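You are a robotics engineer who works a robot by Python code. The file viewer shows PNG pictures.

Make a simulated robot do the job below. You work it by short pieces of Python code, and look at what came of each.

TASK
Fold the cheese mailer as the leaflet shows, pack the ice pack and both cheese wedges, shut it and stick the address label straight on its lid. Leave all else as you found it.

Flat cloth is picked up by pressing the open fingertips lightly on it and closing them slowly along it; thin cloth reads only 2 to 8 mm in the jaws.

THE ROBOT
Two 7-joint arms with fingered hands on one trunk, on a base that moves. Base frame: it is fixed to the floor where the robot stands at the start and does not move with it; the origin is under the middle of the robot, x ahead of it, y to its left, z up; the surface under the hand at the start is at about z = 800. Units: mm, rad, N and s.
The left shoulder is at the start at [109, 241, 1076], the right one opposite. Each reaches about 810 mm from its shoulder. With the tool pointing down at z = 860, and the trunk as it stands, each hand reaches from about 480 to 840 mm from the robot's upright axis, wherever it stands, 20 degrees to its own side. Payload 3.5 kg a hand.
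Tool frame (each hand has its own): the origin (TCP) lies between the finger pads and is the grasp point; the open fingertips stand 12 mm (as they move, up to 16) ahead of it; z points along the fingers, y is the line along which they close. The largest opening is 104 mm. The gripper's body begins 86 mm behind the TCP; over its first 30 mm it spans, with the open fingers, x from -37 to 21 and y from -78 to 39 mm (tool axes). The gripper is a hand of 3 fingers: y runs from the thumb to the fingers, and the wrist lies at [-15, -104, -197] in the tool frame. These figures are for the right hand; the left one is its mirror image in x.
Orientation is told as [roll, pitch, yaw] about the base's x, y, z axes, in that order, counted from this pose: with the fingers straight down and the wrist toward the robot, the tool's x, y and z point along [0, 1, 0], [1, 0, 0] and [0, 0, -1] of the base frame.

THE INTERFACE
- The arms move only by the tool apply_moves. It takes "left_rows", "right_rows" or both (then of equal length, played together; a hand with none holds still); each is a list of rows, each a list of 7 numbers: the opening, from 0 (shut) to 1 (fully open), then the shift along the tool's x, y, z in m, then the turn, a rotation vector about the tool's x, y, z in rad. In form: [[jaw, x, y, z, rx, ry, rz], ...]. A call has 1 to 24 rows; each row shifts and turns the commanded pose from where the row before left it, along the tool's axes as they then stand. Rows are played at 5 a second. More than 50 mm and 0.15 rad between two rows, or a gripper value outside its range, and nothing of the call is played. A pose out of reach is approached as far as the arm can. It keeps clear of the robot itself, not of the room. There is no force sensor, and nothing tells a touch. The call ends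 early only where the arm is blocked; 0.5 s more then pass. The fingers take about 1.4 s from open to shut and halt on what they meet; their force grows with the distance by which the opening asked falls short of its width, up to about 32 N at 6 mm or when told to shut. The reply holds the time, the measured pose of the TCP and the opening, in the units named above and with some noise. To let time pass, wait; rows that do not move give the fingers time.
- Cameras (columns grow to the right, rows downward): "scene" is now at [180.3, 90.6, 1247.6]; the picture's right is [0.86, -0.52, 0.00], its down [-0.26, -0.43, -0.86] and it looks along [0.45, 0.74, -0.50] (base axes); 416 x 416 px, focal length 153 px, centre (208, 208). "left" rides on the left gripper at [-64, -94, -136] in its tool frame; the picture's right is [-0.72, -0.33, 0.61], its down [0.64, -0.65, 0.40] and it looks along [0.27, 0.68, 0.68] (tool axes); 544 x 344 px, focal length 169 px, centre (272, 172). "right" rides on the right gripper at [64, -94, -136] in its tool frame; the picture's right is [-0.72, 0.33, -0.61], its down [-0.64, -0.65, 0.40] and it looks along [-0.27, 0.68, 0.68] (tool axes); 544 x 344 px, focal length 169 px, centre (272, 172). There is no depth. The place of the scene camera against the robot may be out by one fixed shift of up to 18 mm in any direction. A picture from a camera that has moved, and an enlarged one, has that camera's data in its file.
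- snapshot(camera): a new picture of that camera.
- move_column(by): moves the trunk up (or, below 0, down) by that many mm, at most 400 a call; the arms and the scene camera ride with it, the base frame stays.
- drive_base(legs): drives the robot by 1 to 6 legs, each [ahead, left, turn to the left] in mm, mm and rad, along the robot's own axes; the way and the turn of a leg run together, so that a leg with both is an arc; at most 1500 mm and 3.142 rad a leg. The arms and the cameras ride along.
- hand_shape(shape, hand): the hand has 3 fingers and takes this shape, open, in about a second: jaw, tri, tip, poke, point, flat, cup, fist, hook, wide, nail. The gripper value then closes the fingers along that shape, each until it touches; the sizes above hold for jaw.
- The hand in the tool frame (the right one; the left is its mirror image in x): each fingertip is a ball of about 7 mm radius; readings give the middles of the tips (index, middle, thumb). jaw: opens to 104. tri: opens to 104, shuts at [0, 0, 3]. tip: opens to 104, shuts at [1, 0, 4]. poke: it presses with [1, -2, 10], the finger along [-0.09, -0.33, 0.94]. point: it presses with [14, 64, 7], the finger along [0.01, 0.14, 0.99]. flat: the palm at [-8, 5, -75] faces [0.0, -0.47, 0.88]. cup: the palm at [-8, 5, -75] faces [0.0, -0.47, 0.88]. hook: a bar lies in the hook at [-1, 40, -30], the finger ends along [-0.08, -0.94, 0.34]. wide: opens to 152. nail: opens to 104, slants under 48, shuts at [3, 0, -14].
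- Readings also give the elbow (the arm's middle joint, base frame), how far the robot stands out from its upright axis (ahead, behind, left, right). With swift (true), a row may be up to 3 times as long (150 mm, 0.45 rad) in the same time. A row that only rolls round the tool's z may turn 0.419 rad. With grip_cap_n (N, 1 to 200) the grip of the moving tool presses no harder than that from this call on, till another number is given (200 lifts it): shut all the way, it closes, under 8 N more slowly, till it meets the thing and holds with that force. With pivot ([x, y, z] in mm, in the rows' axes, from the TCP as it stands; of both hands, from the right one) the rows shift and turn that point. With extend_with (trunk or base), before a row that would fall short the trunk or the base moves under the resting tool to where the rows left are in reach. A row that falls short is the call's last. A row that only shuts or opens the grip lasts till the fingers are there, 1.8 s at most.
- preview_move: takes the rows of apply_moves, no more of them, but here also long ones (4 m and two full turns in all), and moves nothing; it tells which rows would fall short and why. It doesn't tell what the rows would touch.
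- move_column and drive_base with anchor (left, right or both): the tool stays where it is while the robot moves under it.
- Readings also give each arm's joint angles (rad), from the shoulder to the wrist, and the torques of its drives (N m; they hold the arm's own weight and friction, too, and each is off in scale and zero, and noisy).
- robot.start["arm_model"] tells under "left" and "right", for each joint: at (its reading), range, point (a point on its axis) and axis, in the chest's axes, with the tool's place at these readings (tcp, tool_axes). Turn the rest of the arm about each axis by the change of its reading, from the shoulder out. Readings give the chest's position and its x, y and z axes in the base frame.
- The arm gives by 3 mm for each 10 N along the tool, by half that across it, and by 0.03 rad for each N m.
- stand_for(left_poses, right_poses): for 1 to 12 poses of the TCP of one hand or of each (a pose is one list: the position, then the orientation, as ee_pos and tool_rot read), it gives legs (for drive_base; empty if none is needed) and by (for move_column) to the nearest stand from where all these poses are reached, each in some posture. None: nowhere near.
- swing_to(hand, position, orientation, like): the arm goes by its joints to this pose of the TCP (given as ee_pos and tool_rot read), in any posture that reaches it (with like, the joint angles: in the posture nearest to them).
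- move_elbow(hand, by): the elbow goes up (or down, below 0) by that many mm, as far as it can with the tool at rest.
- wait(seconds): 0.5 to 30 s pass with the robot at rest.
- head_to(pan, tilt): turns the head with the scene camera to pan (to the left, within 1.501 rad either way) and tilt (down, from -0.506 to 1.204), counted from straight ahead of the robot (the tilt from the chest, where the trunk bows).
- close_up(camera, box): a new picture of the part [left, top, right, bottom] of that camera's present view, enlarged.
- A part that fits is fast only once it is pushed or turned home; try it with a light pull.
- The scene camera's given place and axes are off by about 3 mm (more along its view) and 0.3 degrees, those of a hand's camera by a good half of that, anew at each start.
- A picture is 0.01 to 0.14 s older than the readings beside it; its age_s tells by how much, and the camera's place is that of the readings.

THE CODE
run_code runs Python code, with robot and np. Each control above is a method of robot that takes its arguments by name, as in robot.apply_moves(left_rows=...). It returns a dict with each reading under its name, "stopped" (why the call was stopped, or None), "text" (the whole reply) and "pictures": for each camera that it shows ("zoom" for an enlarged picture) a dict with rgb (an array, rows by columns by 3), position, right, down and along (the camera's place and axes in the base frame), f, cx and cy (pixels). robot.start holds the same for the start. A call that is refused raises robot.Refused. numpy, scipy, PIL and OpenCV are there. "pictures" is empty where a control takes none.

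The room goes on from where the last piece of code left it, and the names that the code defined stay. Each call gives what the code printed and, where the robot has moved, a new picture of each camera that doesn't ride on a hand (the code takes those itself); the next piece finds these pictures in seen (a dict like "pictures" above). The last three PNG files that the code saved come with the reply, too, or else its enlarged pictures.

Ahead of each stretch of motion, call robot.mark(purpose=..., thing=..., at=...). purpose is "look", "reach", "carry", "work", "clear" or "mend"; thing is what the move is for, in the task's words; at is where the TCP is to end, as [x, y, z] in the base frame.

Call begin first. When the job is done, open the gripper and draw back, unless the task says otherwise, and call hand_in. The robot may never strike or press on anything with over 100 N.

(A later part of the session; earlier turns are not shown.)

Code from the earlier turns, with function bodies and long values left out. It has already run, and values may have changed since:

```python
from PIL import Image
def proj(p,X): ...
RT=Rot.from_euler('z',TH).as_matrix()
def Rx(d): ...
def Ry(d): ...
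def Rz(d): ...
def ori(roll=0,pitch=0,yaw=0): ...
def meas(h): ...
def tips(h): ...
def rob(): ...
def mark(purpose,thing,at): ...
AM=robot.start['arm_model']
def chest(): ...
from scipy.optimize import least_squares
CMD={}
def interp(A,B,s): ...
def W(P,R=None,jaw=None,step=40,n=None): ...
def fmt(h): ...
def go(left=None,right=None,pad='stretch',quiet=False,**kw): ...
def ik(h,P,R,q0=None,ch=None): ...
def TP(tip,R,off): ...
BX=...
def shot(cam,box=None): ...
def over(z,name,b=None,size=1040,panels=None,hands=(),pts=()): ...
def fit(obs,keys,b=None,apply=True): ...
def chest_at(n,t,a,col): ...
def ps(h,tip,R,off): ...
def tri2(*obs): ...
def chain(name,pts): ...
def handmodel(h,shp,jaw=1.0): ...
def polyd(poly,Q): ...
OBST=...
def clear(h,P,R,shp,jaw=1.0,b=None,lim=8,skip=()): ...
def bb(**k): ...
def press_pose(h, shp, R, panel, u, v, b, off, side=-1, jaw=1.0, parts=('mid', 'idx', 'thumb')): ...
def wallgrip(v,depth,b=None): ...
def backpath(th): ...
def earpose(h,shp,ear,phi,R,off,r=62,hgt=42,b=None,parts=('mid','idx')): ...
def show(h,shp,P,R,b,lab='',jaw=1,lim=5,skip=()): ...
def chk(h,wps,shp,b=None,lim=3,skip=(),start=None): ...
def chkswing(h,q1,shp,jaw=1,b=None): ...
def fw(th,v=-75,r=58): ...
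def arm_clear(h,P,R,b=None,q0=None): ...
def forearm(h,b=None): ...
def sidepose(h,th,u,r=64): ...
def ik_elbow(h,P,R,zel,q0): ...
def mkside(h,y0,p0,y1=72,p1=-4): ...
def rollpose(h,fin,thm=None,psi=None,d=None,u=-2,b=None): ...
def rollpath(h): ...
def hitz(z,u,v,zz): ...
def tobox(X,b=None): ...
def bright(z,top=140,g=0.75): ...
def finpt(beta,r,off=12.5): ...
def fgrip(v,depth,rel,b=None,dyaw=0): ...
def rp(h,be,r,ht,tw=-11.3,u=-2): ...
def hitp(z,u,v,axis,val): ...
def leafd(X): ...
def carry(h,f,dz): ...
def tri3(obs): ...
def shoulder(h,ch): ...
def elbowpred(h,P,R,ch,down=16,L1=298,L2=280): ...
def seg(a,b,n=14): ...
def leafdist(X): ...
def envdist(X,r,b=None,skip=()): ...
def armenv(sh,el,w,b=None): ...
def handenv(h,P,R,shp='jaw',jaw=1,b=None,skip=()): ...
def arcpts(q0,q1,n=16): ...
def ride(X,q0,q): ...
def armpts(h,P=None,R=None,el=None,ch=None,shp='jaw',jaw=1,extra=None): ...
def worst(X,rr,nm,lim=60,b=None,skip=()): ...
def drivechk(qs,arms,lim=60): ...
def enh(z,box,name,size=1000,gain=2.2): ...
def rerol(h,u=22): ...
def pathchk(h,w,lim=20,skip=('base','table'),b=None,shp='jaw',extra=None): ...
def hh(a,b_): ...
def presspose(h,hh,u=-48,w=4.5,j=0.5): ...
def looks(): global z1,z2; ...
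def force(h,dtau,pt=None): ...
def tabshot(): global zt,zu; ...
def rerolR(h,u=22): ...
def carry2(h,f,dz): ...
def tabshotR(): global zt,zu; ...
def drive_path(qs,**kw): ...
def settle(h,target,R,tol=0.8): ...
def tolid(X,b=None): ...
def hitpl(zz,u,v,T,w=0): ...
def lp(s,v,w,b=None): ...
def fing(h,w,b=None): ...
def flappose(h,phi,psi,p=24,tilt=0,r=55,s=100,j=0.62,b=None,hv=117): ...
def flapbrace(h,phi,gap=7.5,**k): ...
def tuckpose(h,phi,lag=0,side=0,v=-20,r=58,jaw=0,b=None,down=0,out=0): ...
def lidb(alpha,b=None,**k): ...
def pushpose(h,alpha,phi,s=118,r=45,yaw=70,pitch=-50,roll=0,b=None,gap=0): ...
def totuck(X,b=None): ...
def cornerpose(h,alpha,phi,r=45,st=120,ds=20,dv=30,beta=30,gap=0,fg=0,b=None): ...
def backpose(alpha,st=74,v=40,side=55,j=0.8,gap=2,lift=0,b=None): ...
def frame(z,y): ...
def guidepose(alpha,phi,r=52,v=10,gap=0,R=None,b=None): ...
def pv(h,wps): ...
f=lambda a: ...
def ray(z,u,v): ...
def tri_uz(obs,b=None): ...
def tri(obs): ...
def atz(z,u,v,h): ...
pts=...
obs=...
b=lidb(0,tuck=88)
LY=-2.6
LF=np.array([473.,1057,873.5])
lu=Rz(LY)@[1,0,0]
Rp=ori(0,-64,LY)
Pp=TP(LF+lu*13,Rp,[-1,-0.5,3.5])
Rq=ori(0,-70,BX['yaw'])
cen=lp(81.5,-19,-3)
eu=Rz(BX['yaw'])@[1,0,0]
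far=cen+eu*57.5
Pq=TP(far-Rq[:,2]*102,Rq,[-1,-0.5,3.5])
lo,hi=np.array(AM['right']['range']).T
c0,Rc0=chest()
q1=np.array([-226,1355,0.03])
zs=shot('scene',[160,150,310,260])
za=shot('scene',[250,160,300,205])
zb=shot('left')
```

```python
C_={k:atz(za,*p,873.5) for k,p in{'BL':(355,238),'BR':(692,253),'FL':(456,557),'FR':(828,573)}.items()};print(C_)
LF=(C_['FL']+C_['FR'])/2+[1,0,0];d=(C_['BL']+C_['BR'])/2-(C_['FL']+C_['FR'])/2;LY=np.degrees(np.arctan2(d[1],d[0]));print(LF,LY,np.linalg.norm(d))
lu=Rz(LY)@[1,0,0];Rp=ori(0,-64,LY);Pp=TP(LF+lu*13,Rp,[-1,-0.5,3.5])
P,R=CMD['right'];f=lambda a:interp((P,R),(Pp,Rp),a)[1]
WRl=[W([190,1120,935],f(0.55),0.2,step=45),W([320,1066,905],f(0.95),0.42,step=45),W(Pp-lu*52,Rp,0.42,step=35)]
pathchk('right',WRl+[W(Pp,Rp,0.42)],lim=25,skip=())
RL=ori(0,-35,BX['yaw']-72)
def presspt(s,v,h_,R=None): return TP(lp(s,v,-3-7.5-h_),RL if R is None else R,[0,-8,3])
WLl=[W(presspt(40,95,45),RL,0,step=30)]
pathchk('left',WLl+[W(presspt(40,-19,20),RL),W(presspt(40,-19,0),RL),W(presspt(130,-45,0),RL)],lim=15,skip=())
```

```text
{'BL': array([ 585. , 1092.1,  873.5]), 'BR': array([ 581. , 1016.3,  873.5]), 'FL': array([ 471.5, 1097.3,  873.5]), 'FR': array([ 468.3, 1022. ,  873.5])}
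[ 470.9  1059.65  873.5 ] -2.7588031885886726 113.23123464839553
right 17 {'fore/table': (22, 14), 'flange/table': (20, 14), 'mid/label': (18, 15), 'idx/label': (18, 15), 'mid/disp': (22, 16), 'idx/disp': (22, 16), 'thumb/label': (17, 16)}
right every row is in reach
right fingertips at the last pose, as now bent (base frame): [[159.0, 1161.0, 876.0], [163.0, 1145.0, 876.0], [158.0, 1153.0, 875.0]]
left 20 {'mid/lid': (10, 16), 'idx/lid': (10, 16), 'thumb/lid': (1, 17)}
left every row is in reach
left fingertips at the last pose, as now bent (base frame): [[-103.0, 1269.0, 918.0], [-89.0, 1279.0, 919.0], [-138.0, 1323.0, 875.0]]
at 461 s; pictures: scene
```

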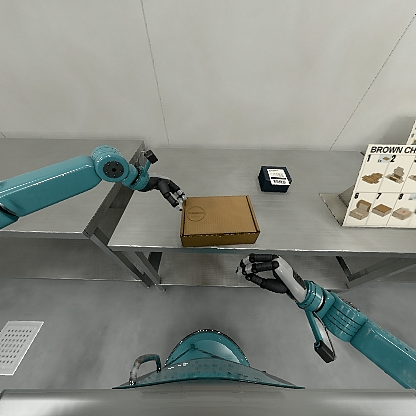

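```python
r=go(right=WRl,left=WLl)
print(worst(*armpts('right',jaw=0.42),lim=40))
za=shot('scene',[245,155,315,215]);over(za,'a.png',panels=[],hands=('right',))
zb=shot('right',[190,110,370,270]);over(zb,'b.png',panels=[],hands=('right',),pts=[C_['FL'],C_['FR']])
zc=shot('left');over(zc,'c.png',panels=['lid'])
```

```text
left: P=[ 336.  1424.4  946.1] rpy=[  0.2 -35.  -68.1] err=[-1.1 -1.4  1.9] gap=0.0 q=[ 1.13  0.7  -1.04  1.6   1.94 -0.62 -0.87] elbow=[  51. 1782. 1032.]
right: P=[ 428.7 1063.3  875.1] rpy=[  0.  -63.8  -2.3] err=[-0.4  0.7 -0.4] gap=43.5 q=[ 0.3   0.09  0.12  1.53 -0.56  0.1   0.64] elbow=[ -74. 1087.  866.]
{'fore/table': 23, 'flange/table': 21, 'cam/table': 25, 'mid/label': 29, 'idx/label': 28, 'thumb/table': 39}
at 467 s; pictures: scene, a.png, b.png, c.png
```

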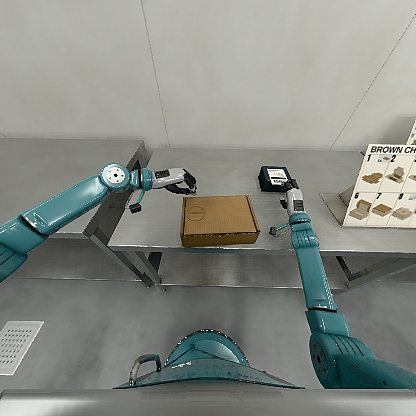

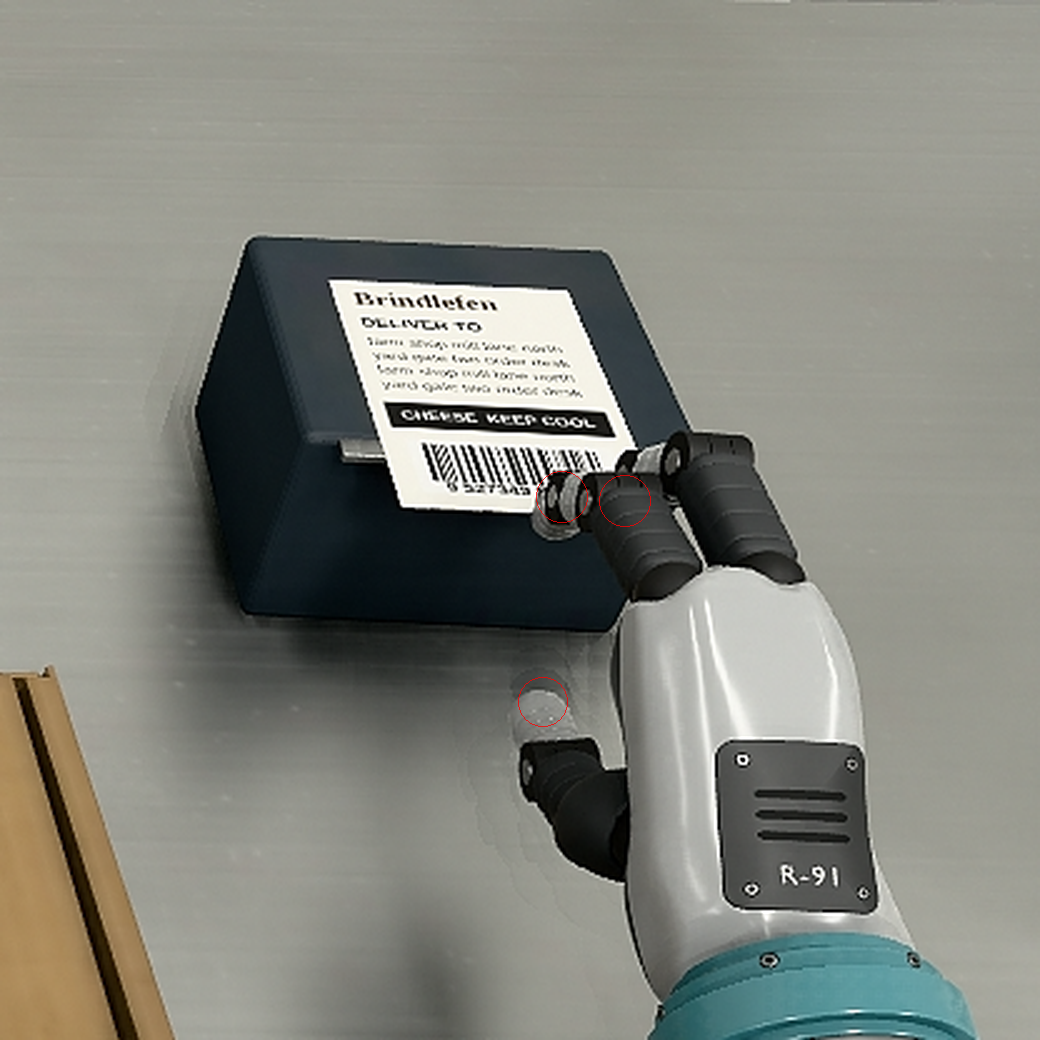

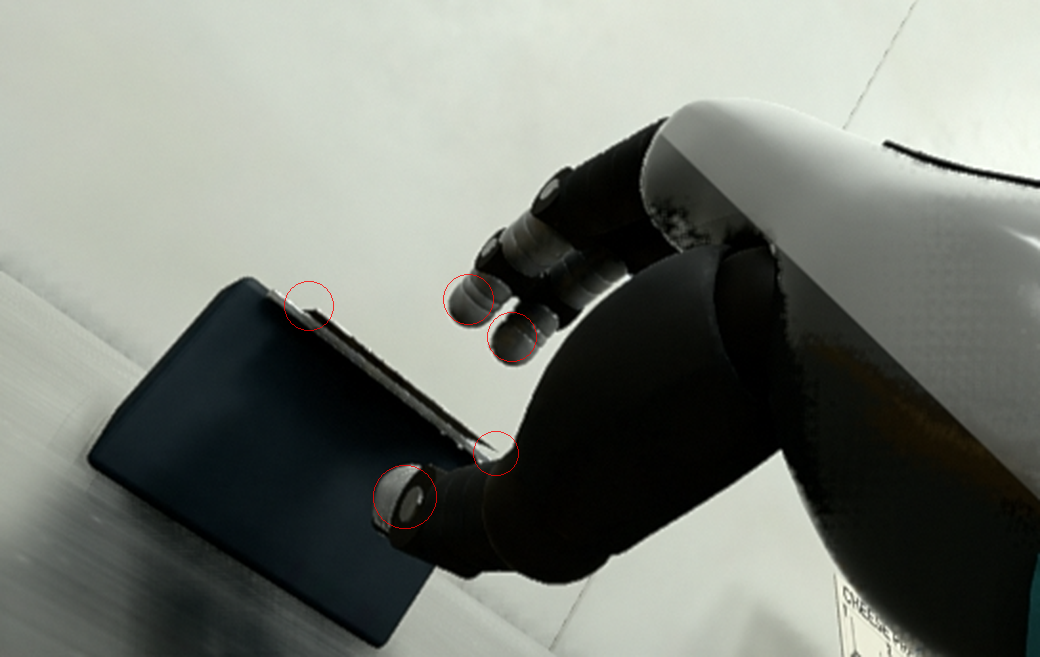

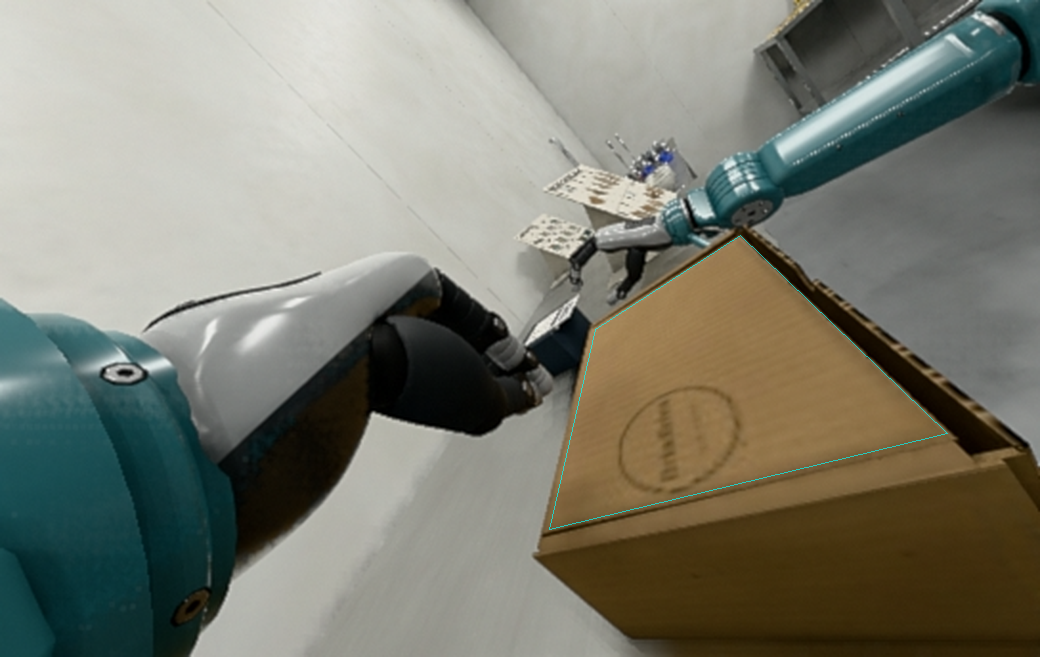

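```python
zb2=shot('right',[230,150,290,200]);over(zb2,'b.png',panels=[])
im=Image.open('b.png');a=255*(np.array(im)/255.)**0.6;Image.fromarray(a.clip(0,255).astype('uint8')).save('b.png')
print(tri([(za,401,507),(zb,315,310)]),RT.T@np.array(zb['position']))
for p in[(315,310),(495,450)]:
    o,d=ray(zb,*p);print((o+d*(471-o[0])/d[0]).round(1))
```

```text
(array([ 472.2, 1096. ,  873.4]), np.float64(1.0)) [ 268.985 1131.845  850.2  ]
[ 471.  1095.2  873.6]
[ 471.  1021.5  874.4]
at 469 s; pictures: b.png
```

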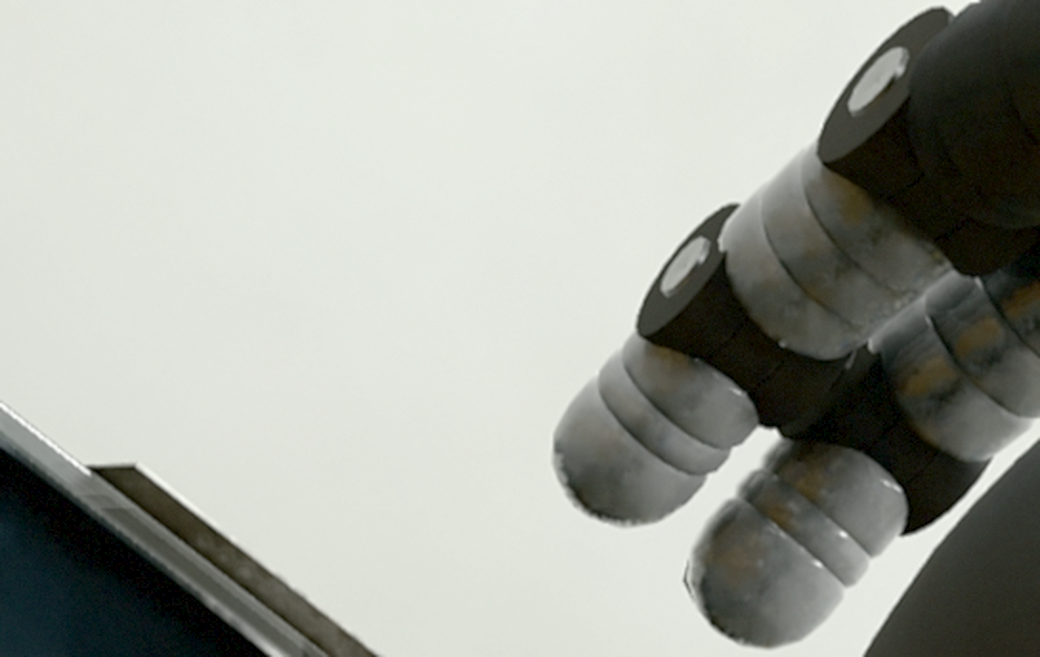

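```python
LF=np.array([471,1058.5,873.7]);Pp=TP(LF+lu*15,Rp,[-1.5,-0.5,3.5])
r=go(right=[W(Pp,Rp,0.26,step=16)],quiet=True)
r=go(right=[W(None,None,0.0)],grip_cap_n=12)
print([x.round(1) for x in tips('right')])
za=shot('scene',[245,155,315,215]);over(za,'a.png',panels=[],hands=('right',))
zb=shot('right',[220,140,330,240]);over(zb,'b.png',panels=[])
im=Image.open('b.png');a=255*(np.array(im)/255.)**0.6;Image.fromarray(a.clip(0,255).astype('uint8')).save('b.png')
zc=shot('left',[260,115,340,200]);over(zc,'c.png',panels=[])
```

```text
right: P=[ 479.4 1060.1  877.6] rpy=[ -0.2 -64.2  -2.2] err=[-3.7  0.6  1.9] gap=0.2 q=[ 0.49  0.08  0.15  1.28 -0.56  0.18  0.6 ] elbow=[ -18. 1091.  885.]
[array([ 486. , 1066.5,  880.9]), array([ 485.1, 1048.3,  881.5]), array([ 479.3, 1060.7,  869.4])]
at 476 s; pictures: scene, a.png, b.png, c.png
```

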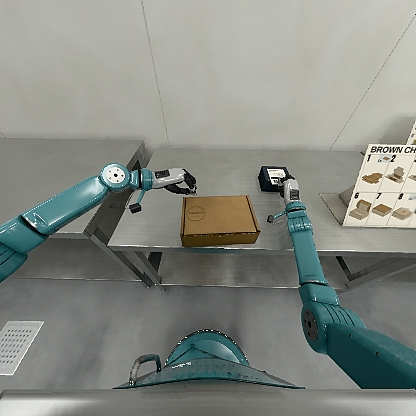

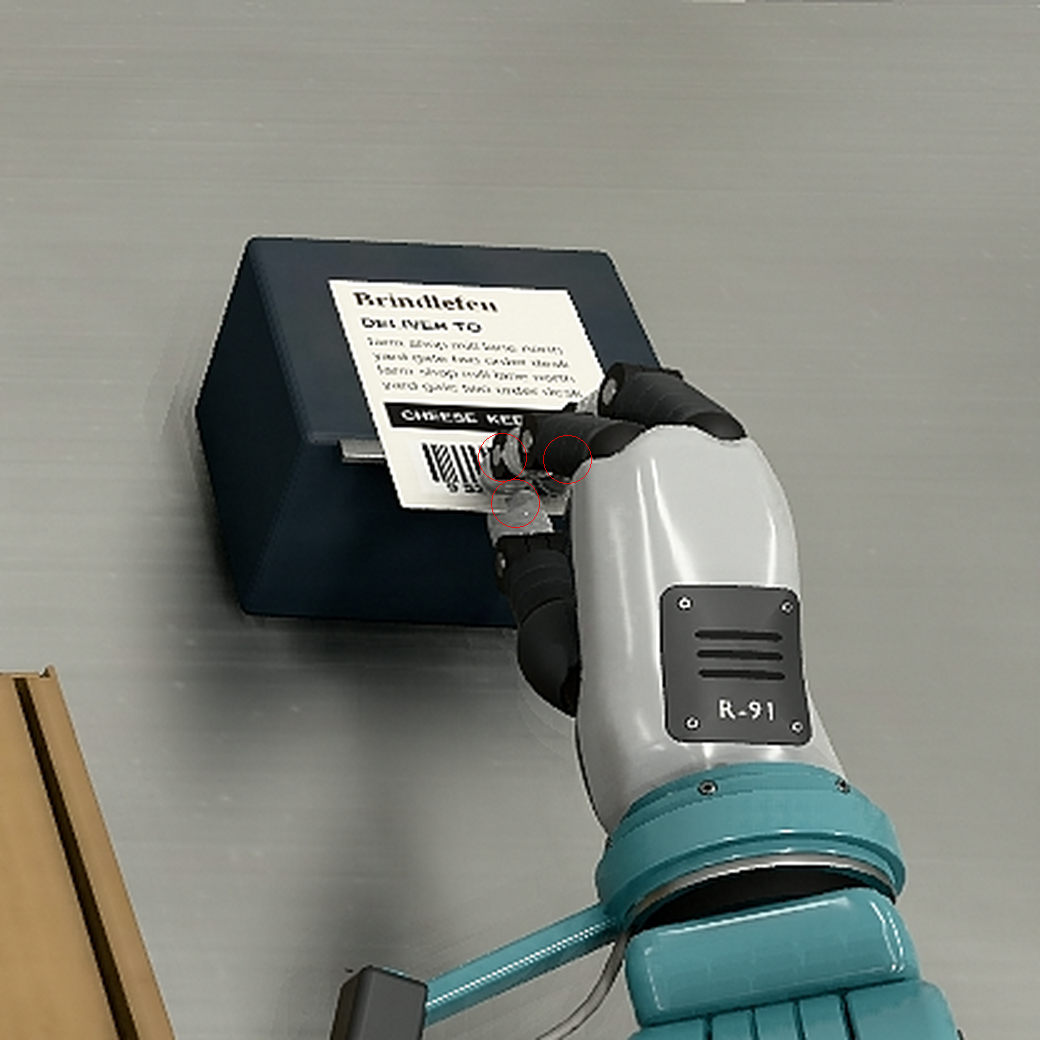

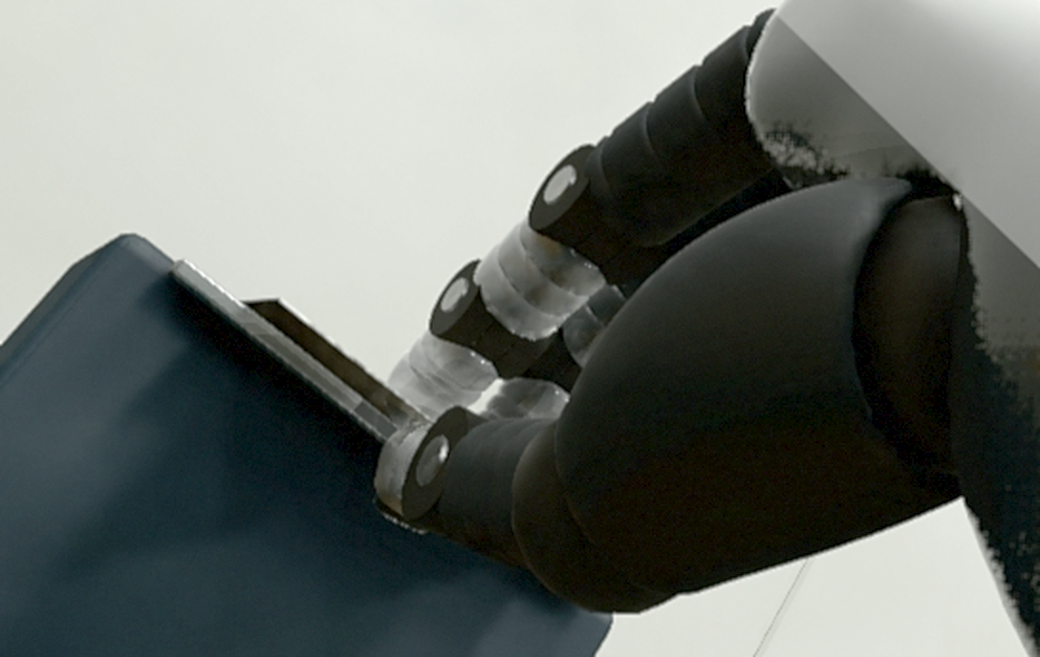

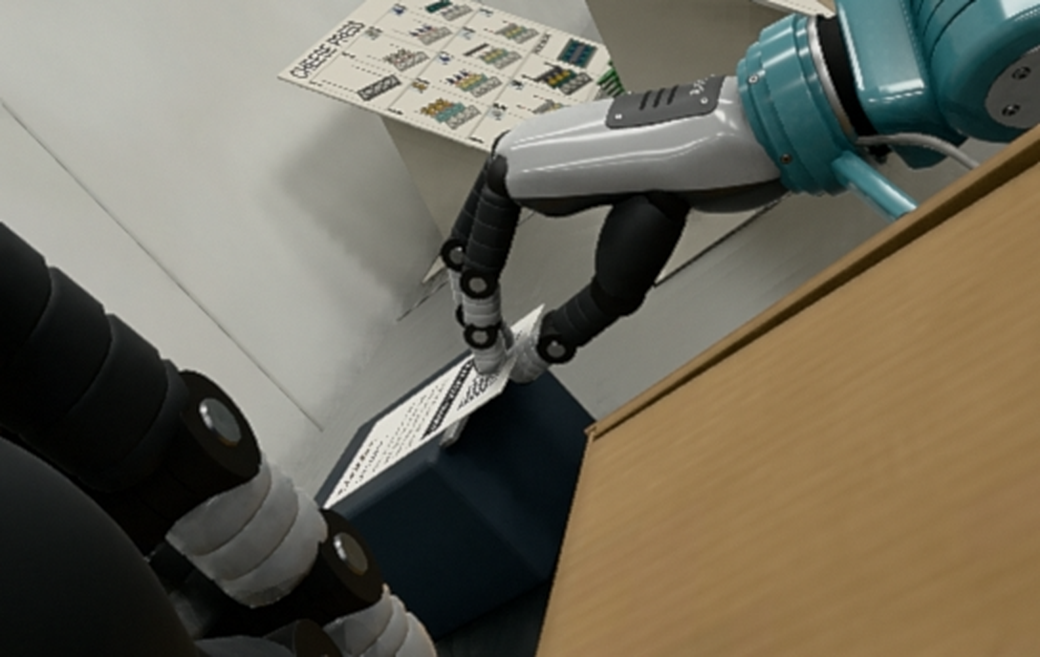

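```python
P,R=CMD['right']
mark('carry','address label',Pq)
r=go(right=[W(P+[0.5,0,16],R,0,step=4)])
print([x.round(1) for x in tips('right')])
za=shot('scene',[245,155,315,215]);over(za,'a.png',panels=[],hands=('right',))
zb=shot('right',[220,140,330,240]);over(zb,'b.png',panels=[])
im=Image.open('b.png');a=255*(np.array(im)/255.)**0.6;Image.fromarray(a.clip(0,255).astype('uint8')).save('b.png')
zc=shot('left',[270,125,330,190]);over(zc,'c.png',panels=[])
```

```text
right: P=[ 481.2 1060.7  890.5] rpy=[ -0.1 -64.1  -2.2] err=[-2.4  1.3 -1.2] gap=0.2 q=[ 0.49  0.1   0.11  1.34 -0.55  0.11  0.62] elbow=[ -19. 1087.  883.]
[array([ 485.5, 1067.5,  892.9]), array([ 485.8, 1049.1,  893.7]), array([ 481. , 1061.3,  882.3])]
at 480 s; pictures: scene, a.png, b.png, c.png
```

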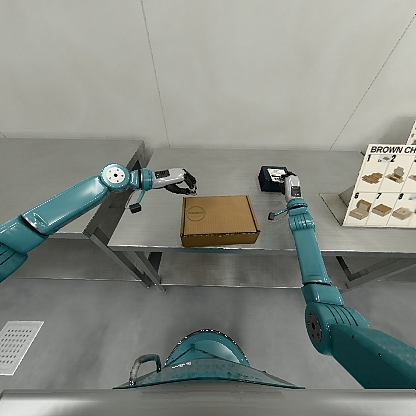

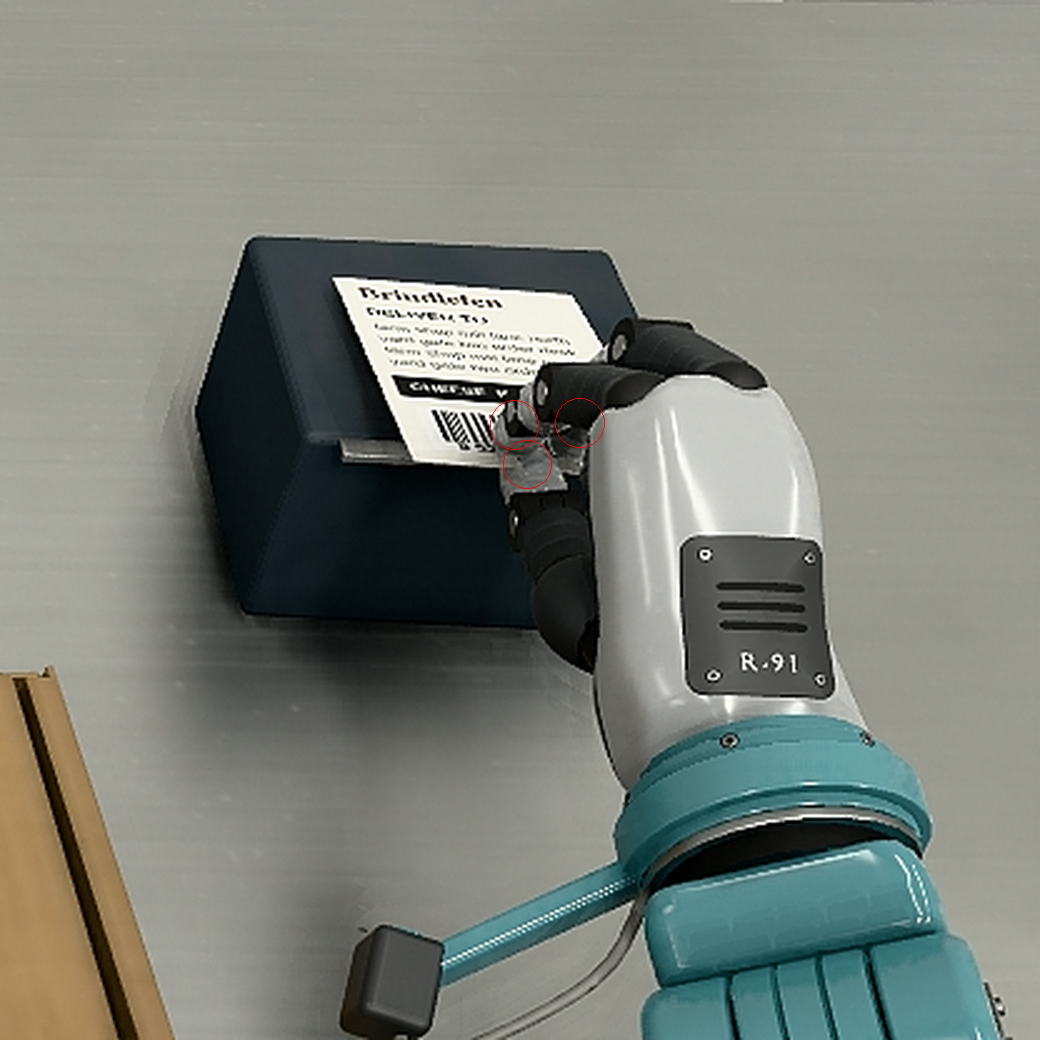

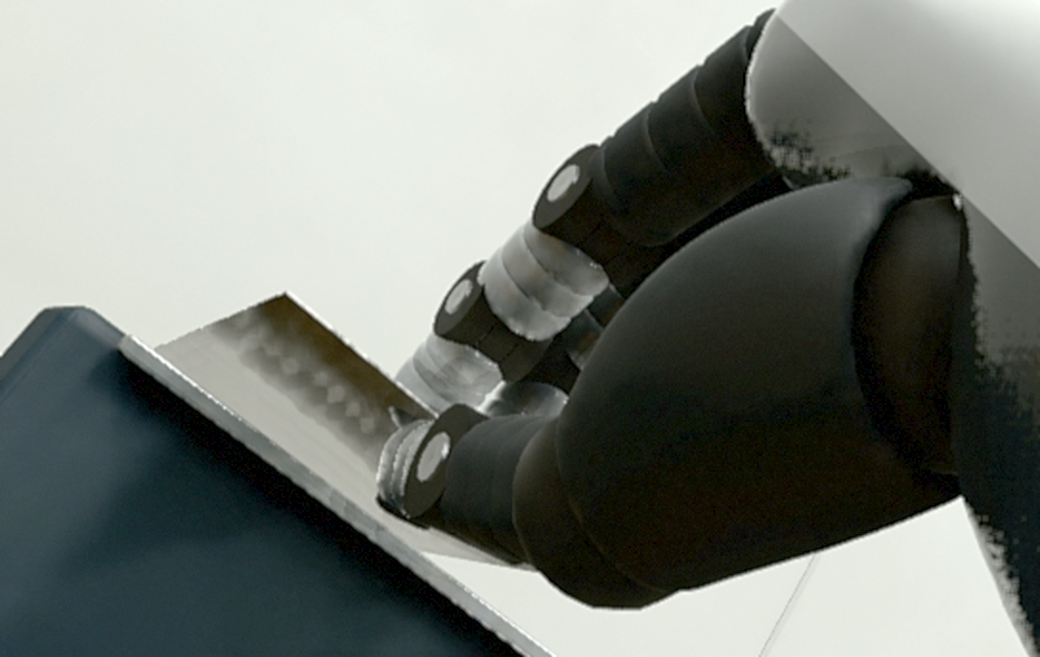

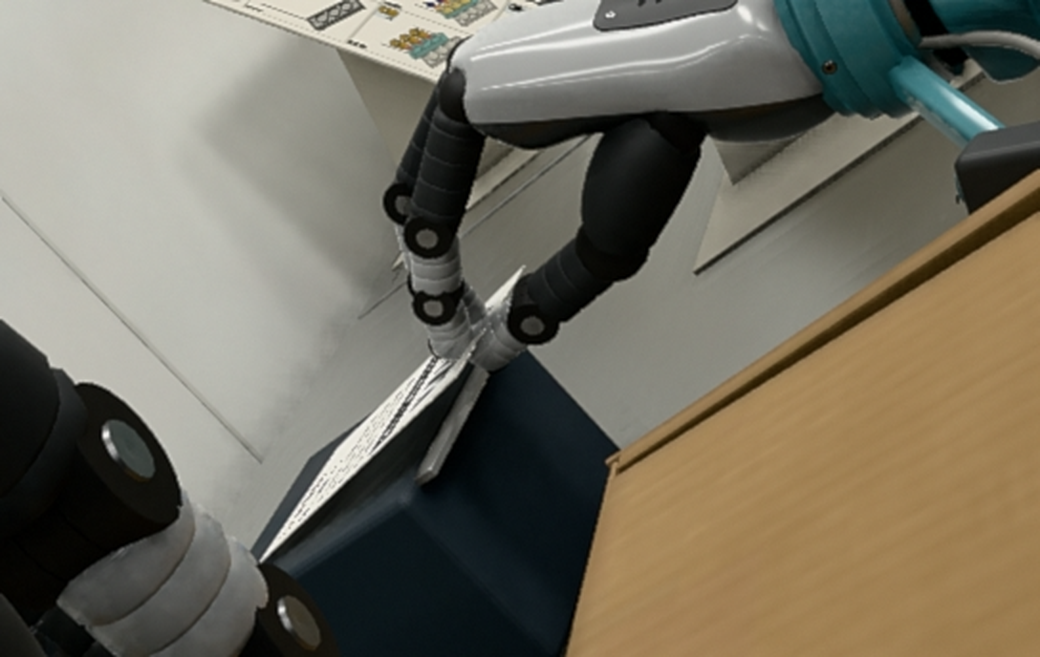

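```python
P,R=CMD['right']
r=go(right=[W(P+[3,0,20],R,0,step=10),W(P+[6,0,42],R,0,step=12),W(P+[-10,12,72],R,0,step=16)])
print([x.round(1) for x in tips('right')])
za=shot('scene',[245,145,315,215]);over(za,'a.png',panels=[],hands=('right',))
zb=shot('right',[220,140,340,260]);over(zb,'b.png',panels=[])
im=Image.open('b.png');a=255*(np.array(im)/255.)**0.6;Image.fromarray(a.clip(0,255).astype('uint8')).save('b.png')
zc=shot('left',[250,110,330,190]);over(zc,'c.png',panels=[])
```

```text
right: P=[ 473.  1071.   962.4] rpy=[ -0.1 -63.8  -2.3] err=[-0.6 -0.5 -1.3] gap=0.6 q=[ 0.48  0.26 -0.06  1.6  -0.51 -0.2   0.74] elbow=[ -21. 1046.  889.]
[array([ 478.2, 1076.7,  966.6]), array([ 477.4, 1060.4,  964.4]), array([ 472.4, 1072.1,  956.7])]
at 486 s; pictures: scene, a.png, b.png, c.png
```

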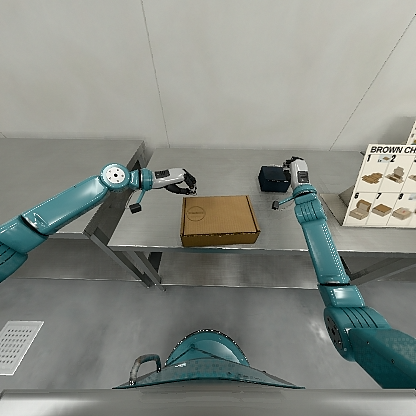

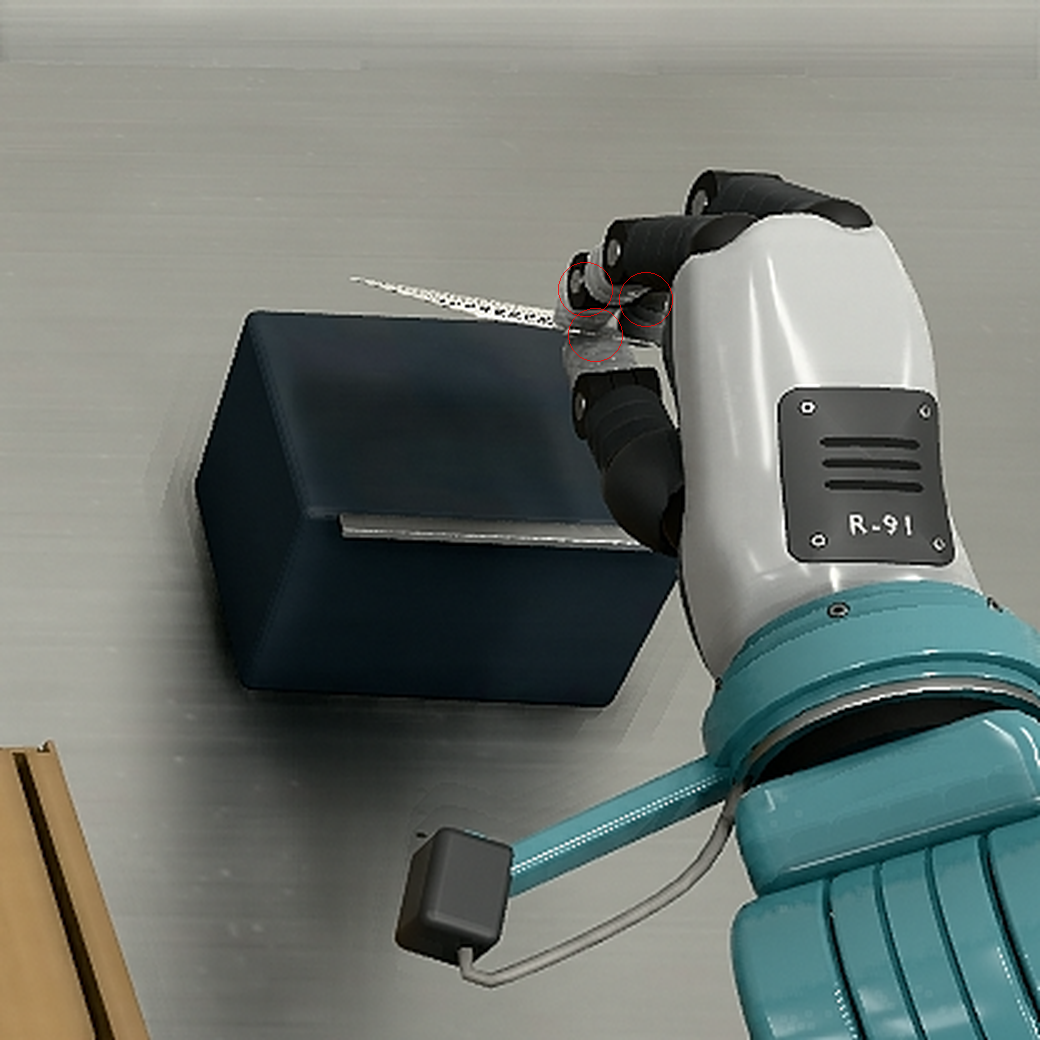

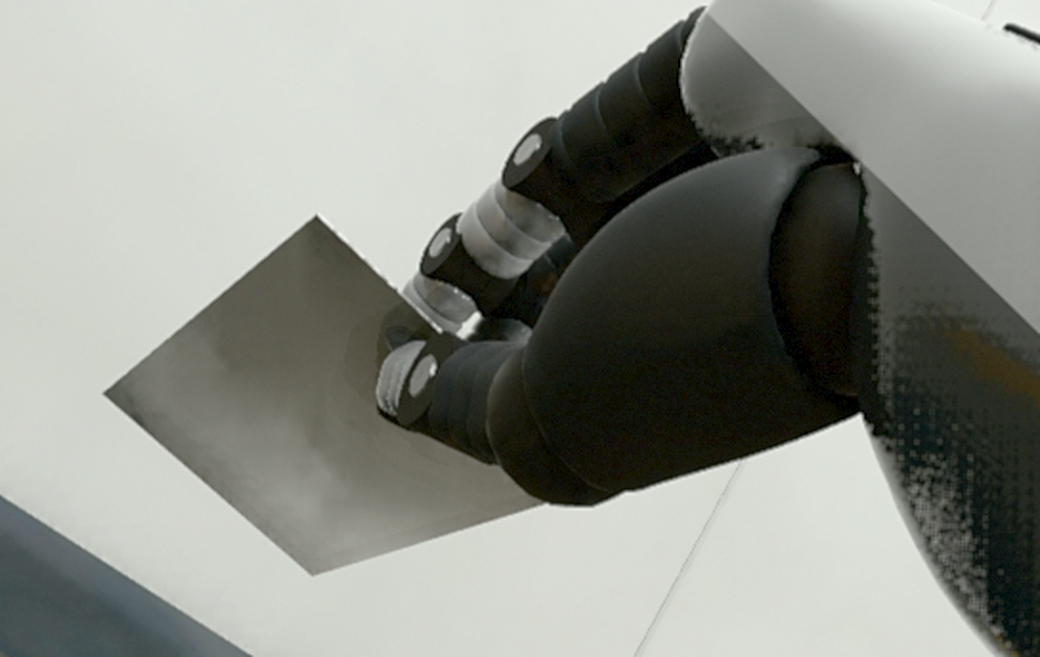

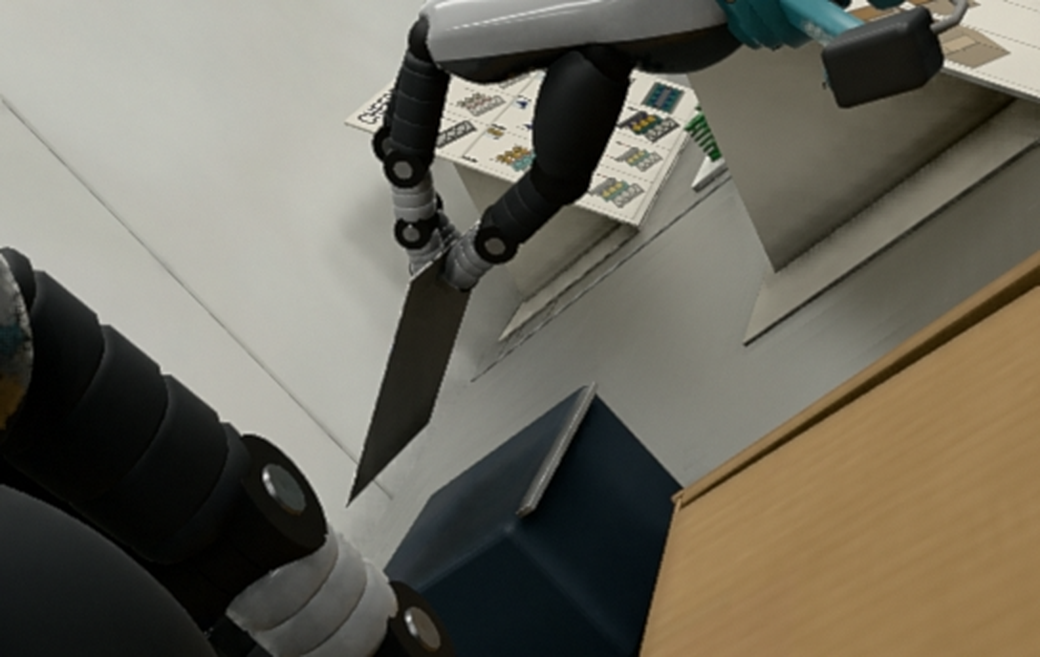

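```python
LL,LWd=114.5,75.5
LC={'FL':[0,LWd/2,0],'FR':[0,-LWd/2,0],'BL':[LL,LWd/2,0],'BR':[LL,-LWd/2,0]}
def fitlab(obs,x0,wts=None):
    def pose(x): return x[:3],Rz(x[5])@Ry(x[4])@Rx(x[3])
    def f(x):
        p,R=pose(x);out=[]
        for i,(z,k,(px,py)) in enumerate(obs):
            X=RT@(p+R@np.array(LC[k]));dist=(X-z['position'])@z['along']
            out+=list((proj(z,X)-np.array([px,py])/z['k'])*dist/z['f']*(1 if wts is None else wts[i]))
        return np.array(out)
    s=least_squares(f,x0);print('label front-mid',s.x[:3].round(1),'roll,pitch,yaw',s.x[3:].round(1),'res',s.fun.round(1));return pose(s.x)
obs=[(zb,'FL',(317,215)),(zb,'BL',(104,394)),(zb,'BR',(313,575)),(zc,'FL',(410,278)),(zc,'BL',(347,507)),(zc,'BR',(431,421)),(za,'BL',(350,277)),(za,'FL',(440,311))]
pl,Rl=fitlab(obs,[465,1070,965,5,30,-3],[2,2,2,.5,.5,.5,1,1])
P,R=meas('right');Pc,Rc=CMD['right']
LT=(R.T@(pl-P),R.T@Rl);print(LT[0].round(1),LT[1].round(3))
print([((x-pl)@Rl).round(1) for x in tips('right')])
```

```text
label front-mid [ 464.3 1071.2  963.4] roll,pitch,yaw [ 5.1 26.8 -4.9] res [-3.6 -1.8 -2.2 -0.3  1.2  0.2  2.9  1.3  2.1  0.8  1.7  0.7  0.8 -3.3
  8.2 -0.6]
[-0.1 -3.  -8.2] [[-0.039  0.993 -0.11 ]
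 [-0.011  0.109  0.994]
 [ 0.999  0.039  0.006]]
[array([10.5,  7.4,  8.3]), array([12., -9.,  8.]), array([10.1,  1.4, -2.5])]
at 486 s; pictures: none, as the robot has not moved
```

```python
pl,Rl=fitlab(obs[:7],[465,1070,965,5,30,-3],[2,2,2,.5,.5,.5,1])
LT=(R.T@(pl-P),R.T@Rl)
zs=shot('scene',[170,185,270,255]);over(zs,'a.png',panels=['lid'])
def labelpose(tilt,h_=0,s0=24.3,v0=-19,dyaw=0,LT_=None):
    t_,Rt=LT_ or LT;Rl=Rz(BX['yaw']+dyaw)@Ry(tilt);far=lp(s0,v0,-3.3)+[0,0,h_];p=far-Rl@[LL,0,0]
    R=Rl@Rt.T;return W(p-R@t_,R,0,step=20)
for tl in(20,16,13,11):
    w=labelpose(tl);print(tl,w['P'].round(1),(w['P']+w['R']@[-15,-104,-197]).round(),clear('right',w['P'],w['R'],'jaw',0,lim=15))
wh=labelpose(17,28)
P0,R0_=CMD['right'];f=lambda a:interp((P0,R0_),(wh['P'],wh['R']),a)[1]
WRl=[W([350,1190,985],f(0.55),0,step=32),W([275,1295,968],f(0.95),0,step=28),wh]
ext=[LT[0]+LT[1]@np.array(LC[k]) for k in LC]
pathchk('right',WRl+[labelpose(15)],lim=22,skip=(),extra=ext)
print(hh(armpts('left',jaw=0),armpts('right',wh['P'],wh['R'],jaw=0,extra=ext)))
```

```text
label front-mid [ 466.1 1068.8  964.4] roll,pitch,yaw [ 5.2 27.5 -3.9] res [ 0.5 -0.6 -1.8  0.3  0.8  0.   2.5  0.8  2.   0.9  1.2  1.1  1.1 -3.5]
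20 [ 258.9 1313.2  922.9] [  43. 1267.  890.] thumb/front:15
16 [ 256.5 1313.   915.8] [  43. 1267.  867.] thumb/front:4 thumb/lid:6 thumb/tuck:6
13 [ 255.  1312.9  910.3] [  45. 1267.  851.] thumb/front:-3 thumb/lid:-1 thumb/tuck:-1
11 [ 254.2 1312.9  906.6] [  46. 1267.  840.] thumb/front:-8 thumb/lid:-6 thumb/tuck:-6
right 15 {'thumb/front': (3, 14), 'thumb/lid': (5, 14), 'thumb/tuck': (5, 14), 'load/lid': (-3, 14), 'load/back': (21, 14)}
right every row is in reach
right fingertips at the last pose, as now bent (base frame): [[-130.0, 1339.0, 919.0], [-124.0, 1324.0, 919.0], [-131.0, 1332.0, 909.0]]
(60, np.str_('idx'), np.str_('load'))
at 490 s; pictures: scene, a.png
```

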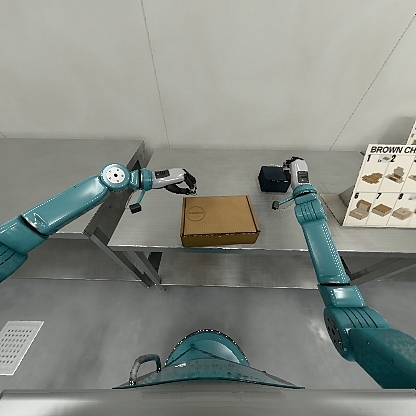

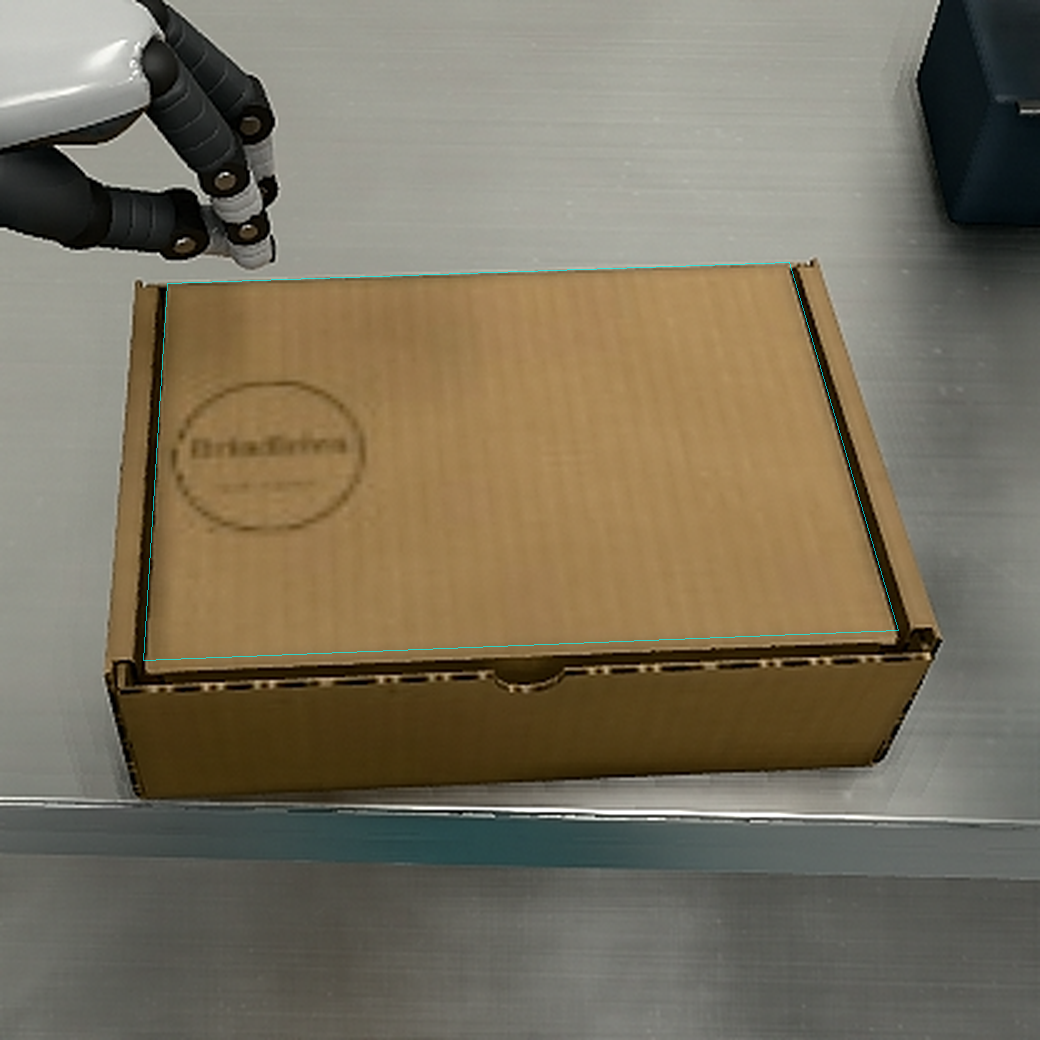

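```python
wh=labelpose(17,28,s0=26);WRl[-1]=wh
mark('carry','address label',labelpose(16,s0=26)['P'])
r=go(right=WRl)
P,R=meas('right');pred=[P+R@(LT[0]+LT[1]@np.array(LC[k])) for k in LC]
za=shot('scene',[180,180,270,250]);over(za,'a.png',panels=['lid'],pts=pred)
zb=shot('right',[220,140,340,260]);over(zb,'b.png',panels=[],pts=pred)
im=Image.open('b.png');a=255*(np.array(im)/255.)**0.7;Image.fromarray(a.clip(0,255).astype('uint8')).save('b.png')
zc=shot('left',[280,90,440,250]);over(zc,'c.png',panels=['lid'],pts=pred)
```

```text
right: P=[ 254.8 1312.3  946.3] rpy=[-18.9 -73.1  25.3] err=[-0.6 -0.6  0.8] gap=0.6 q=[ 0.05  0.22 -0.73  2.05 -1.76 -0.62  1.55] elbow=[-156. 1070.  862.]
at 496 s; pictures: scene, a.png, b.png, c.png
```

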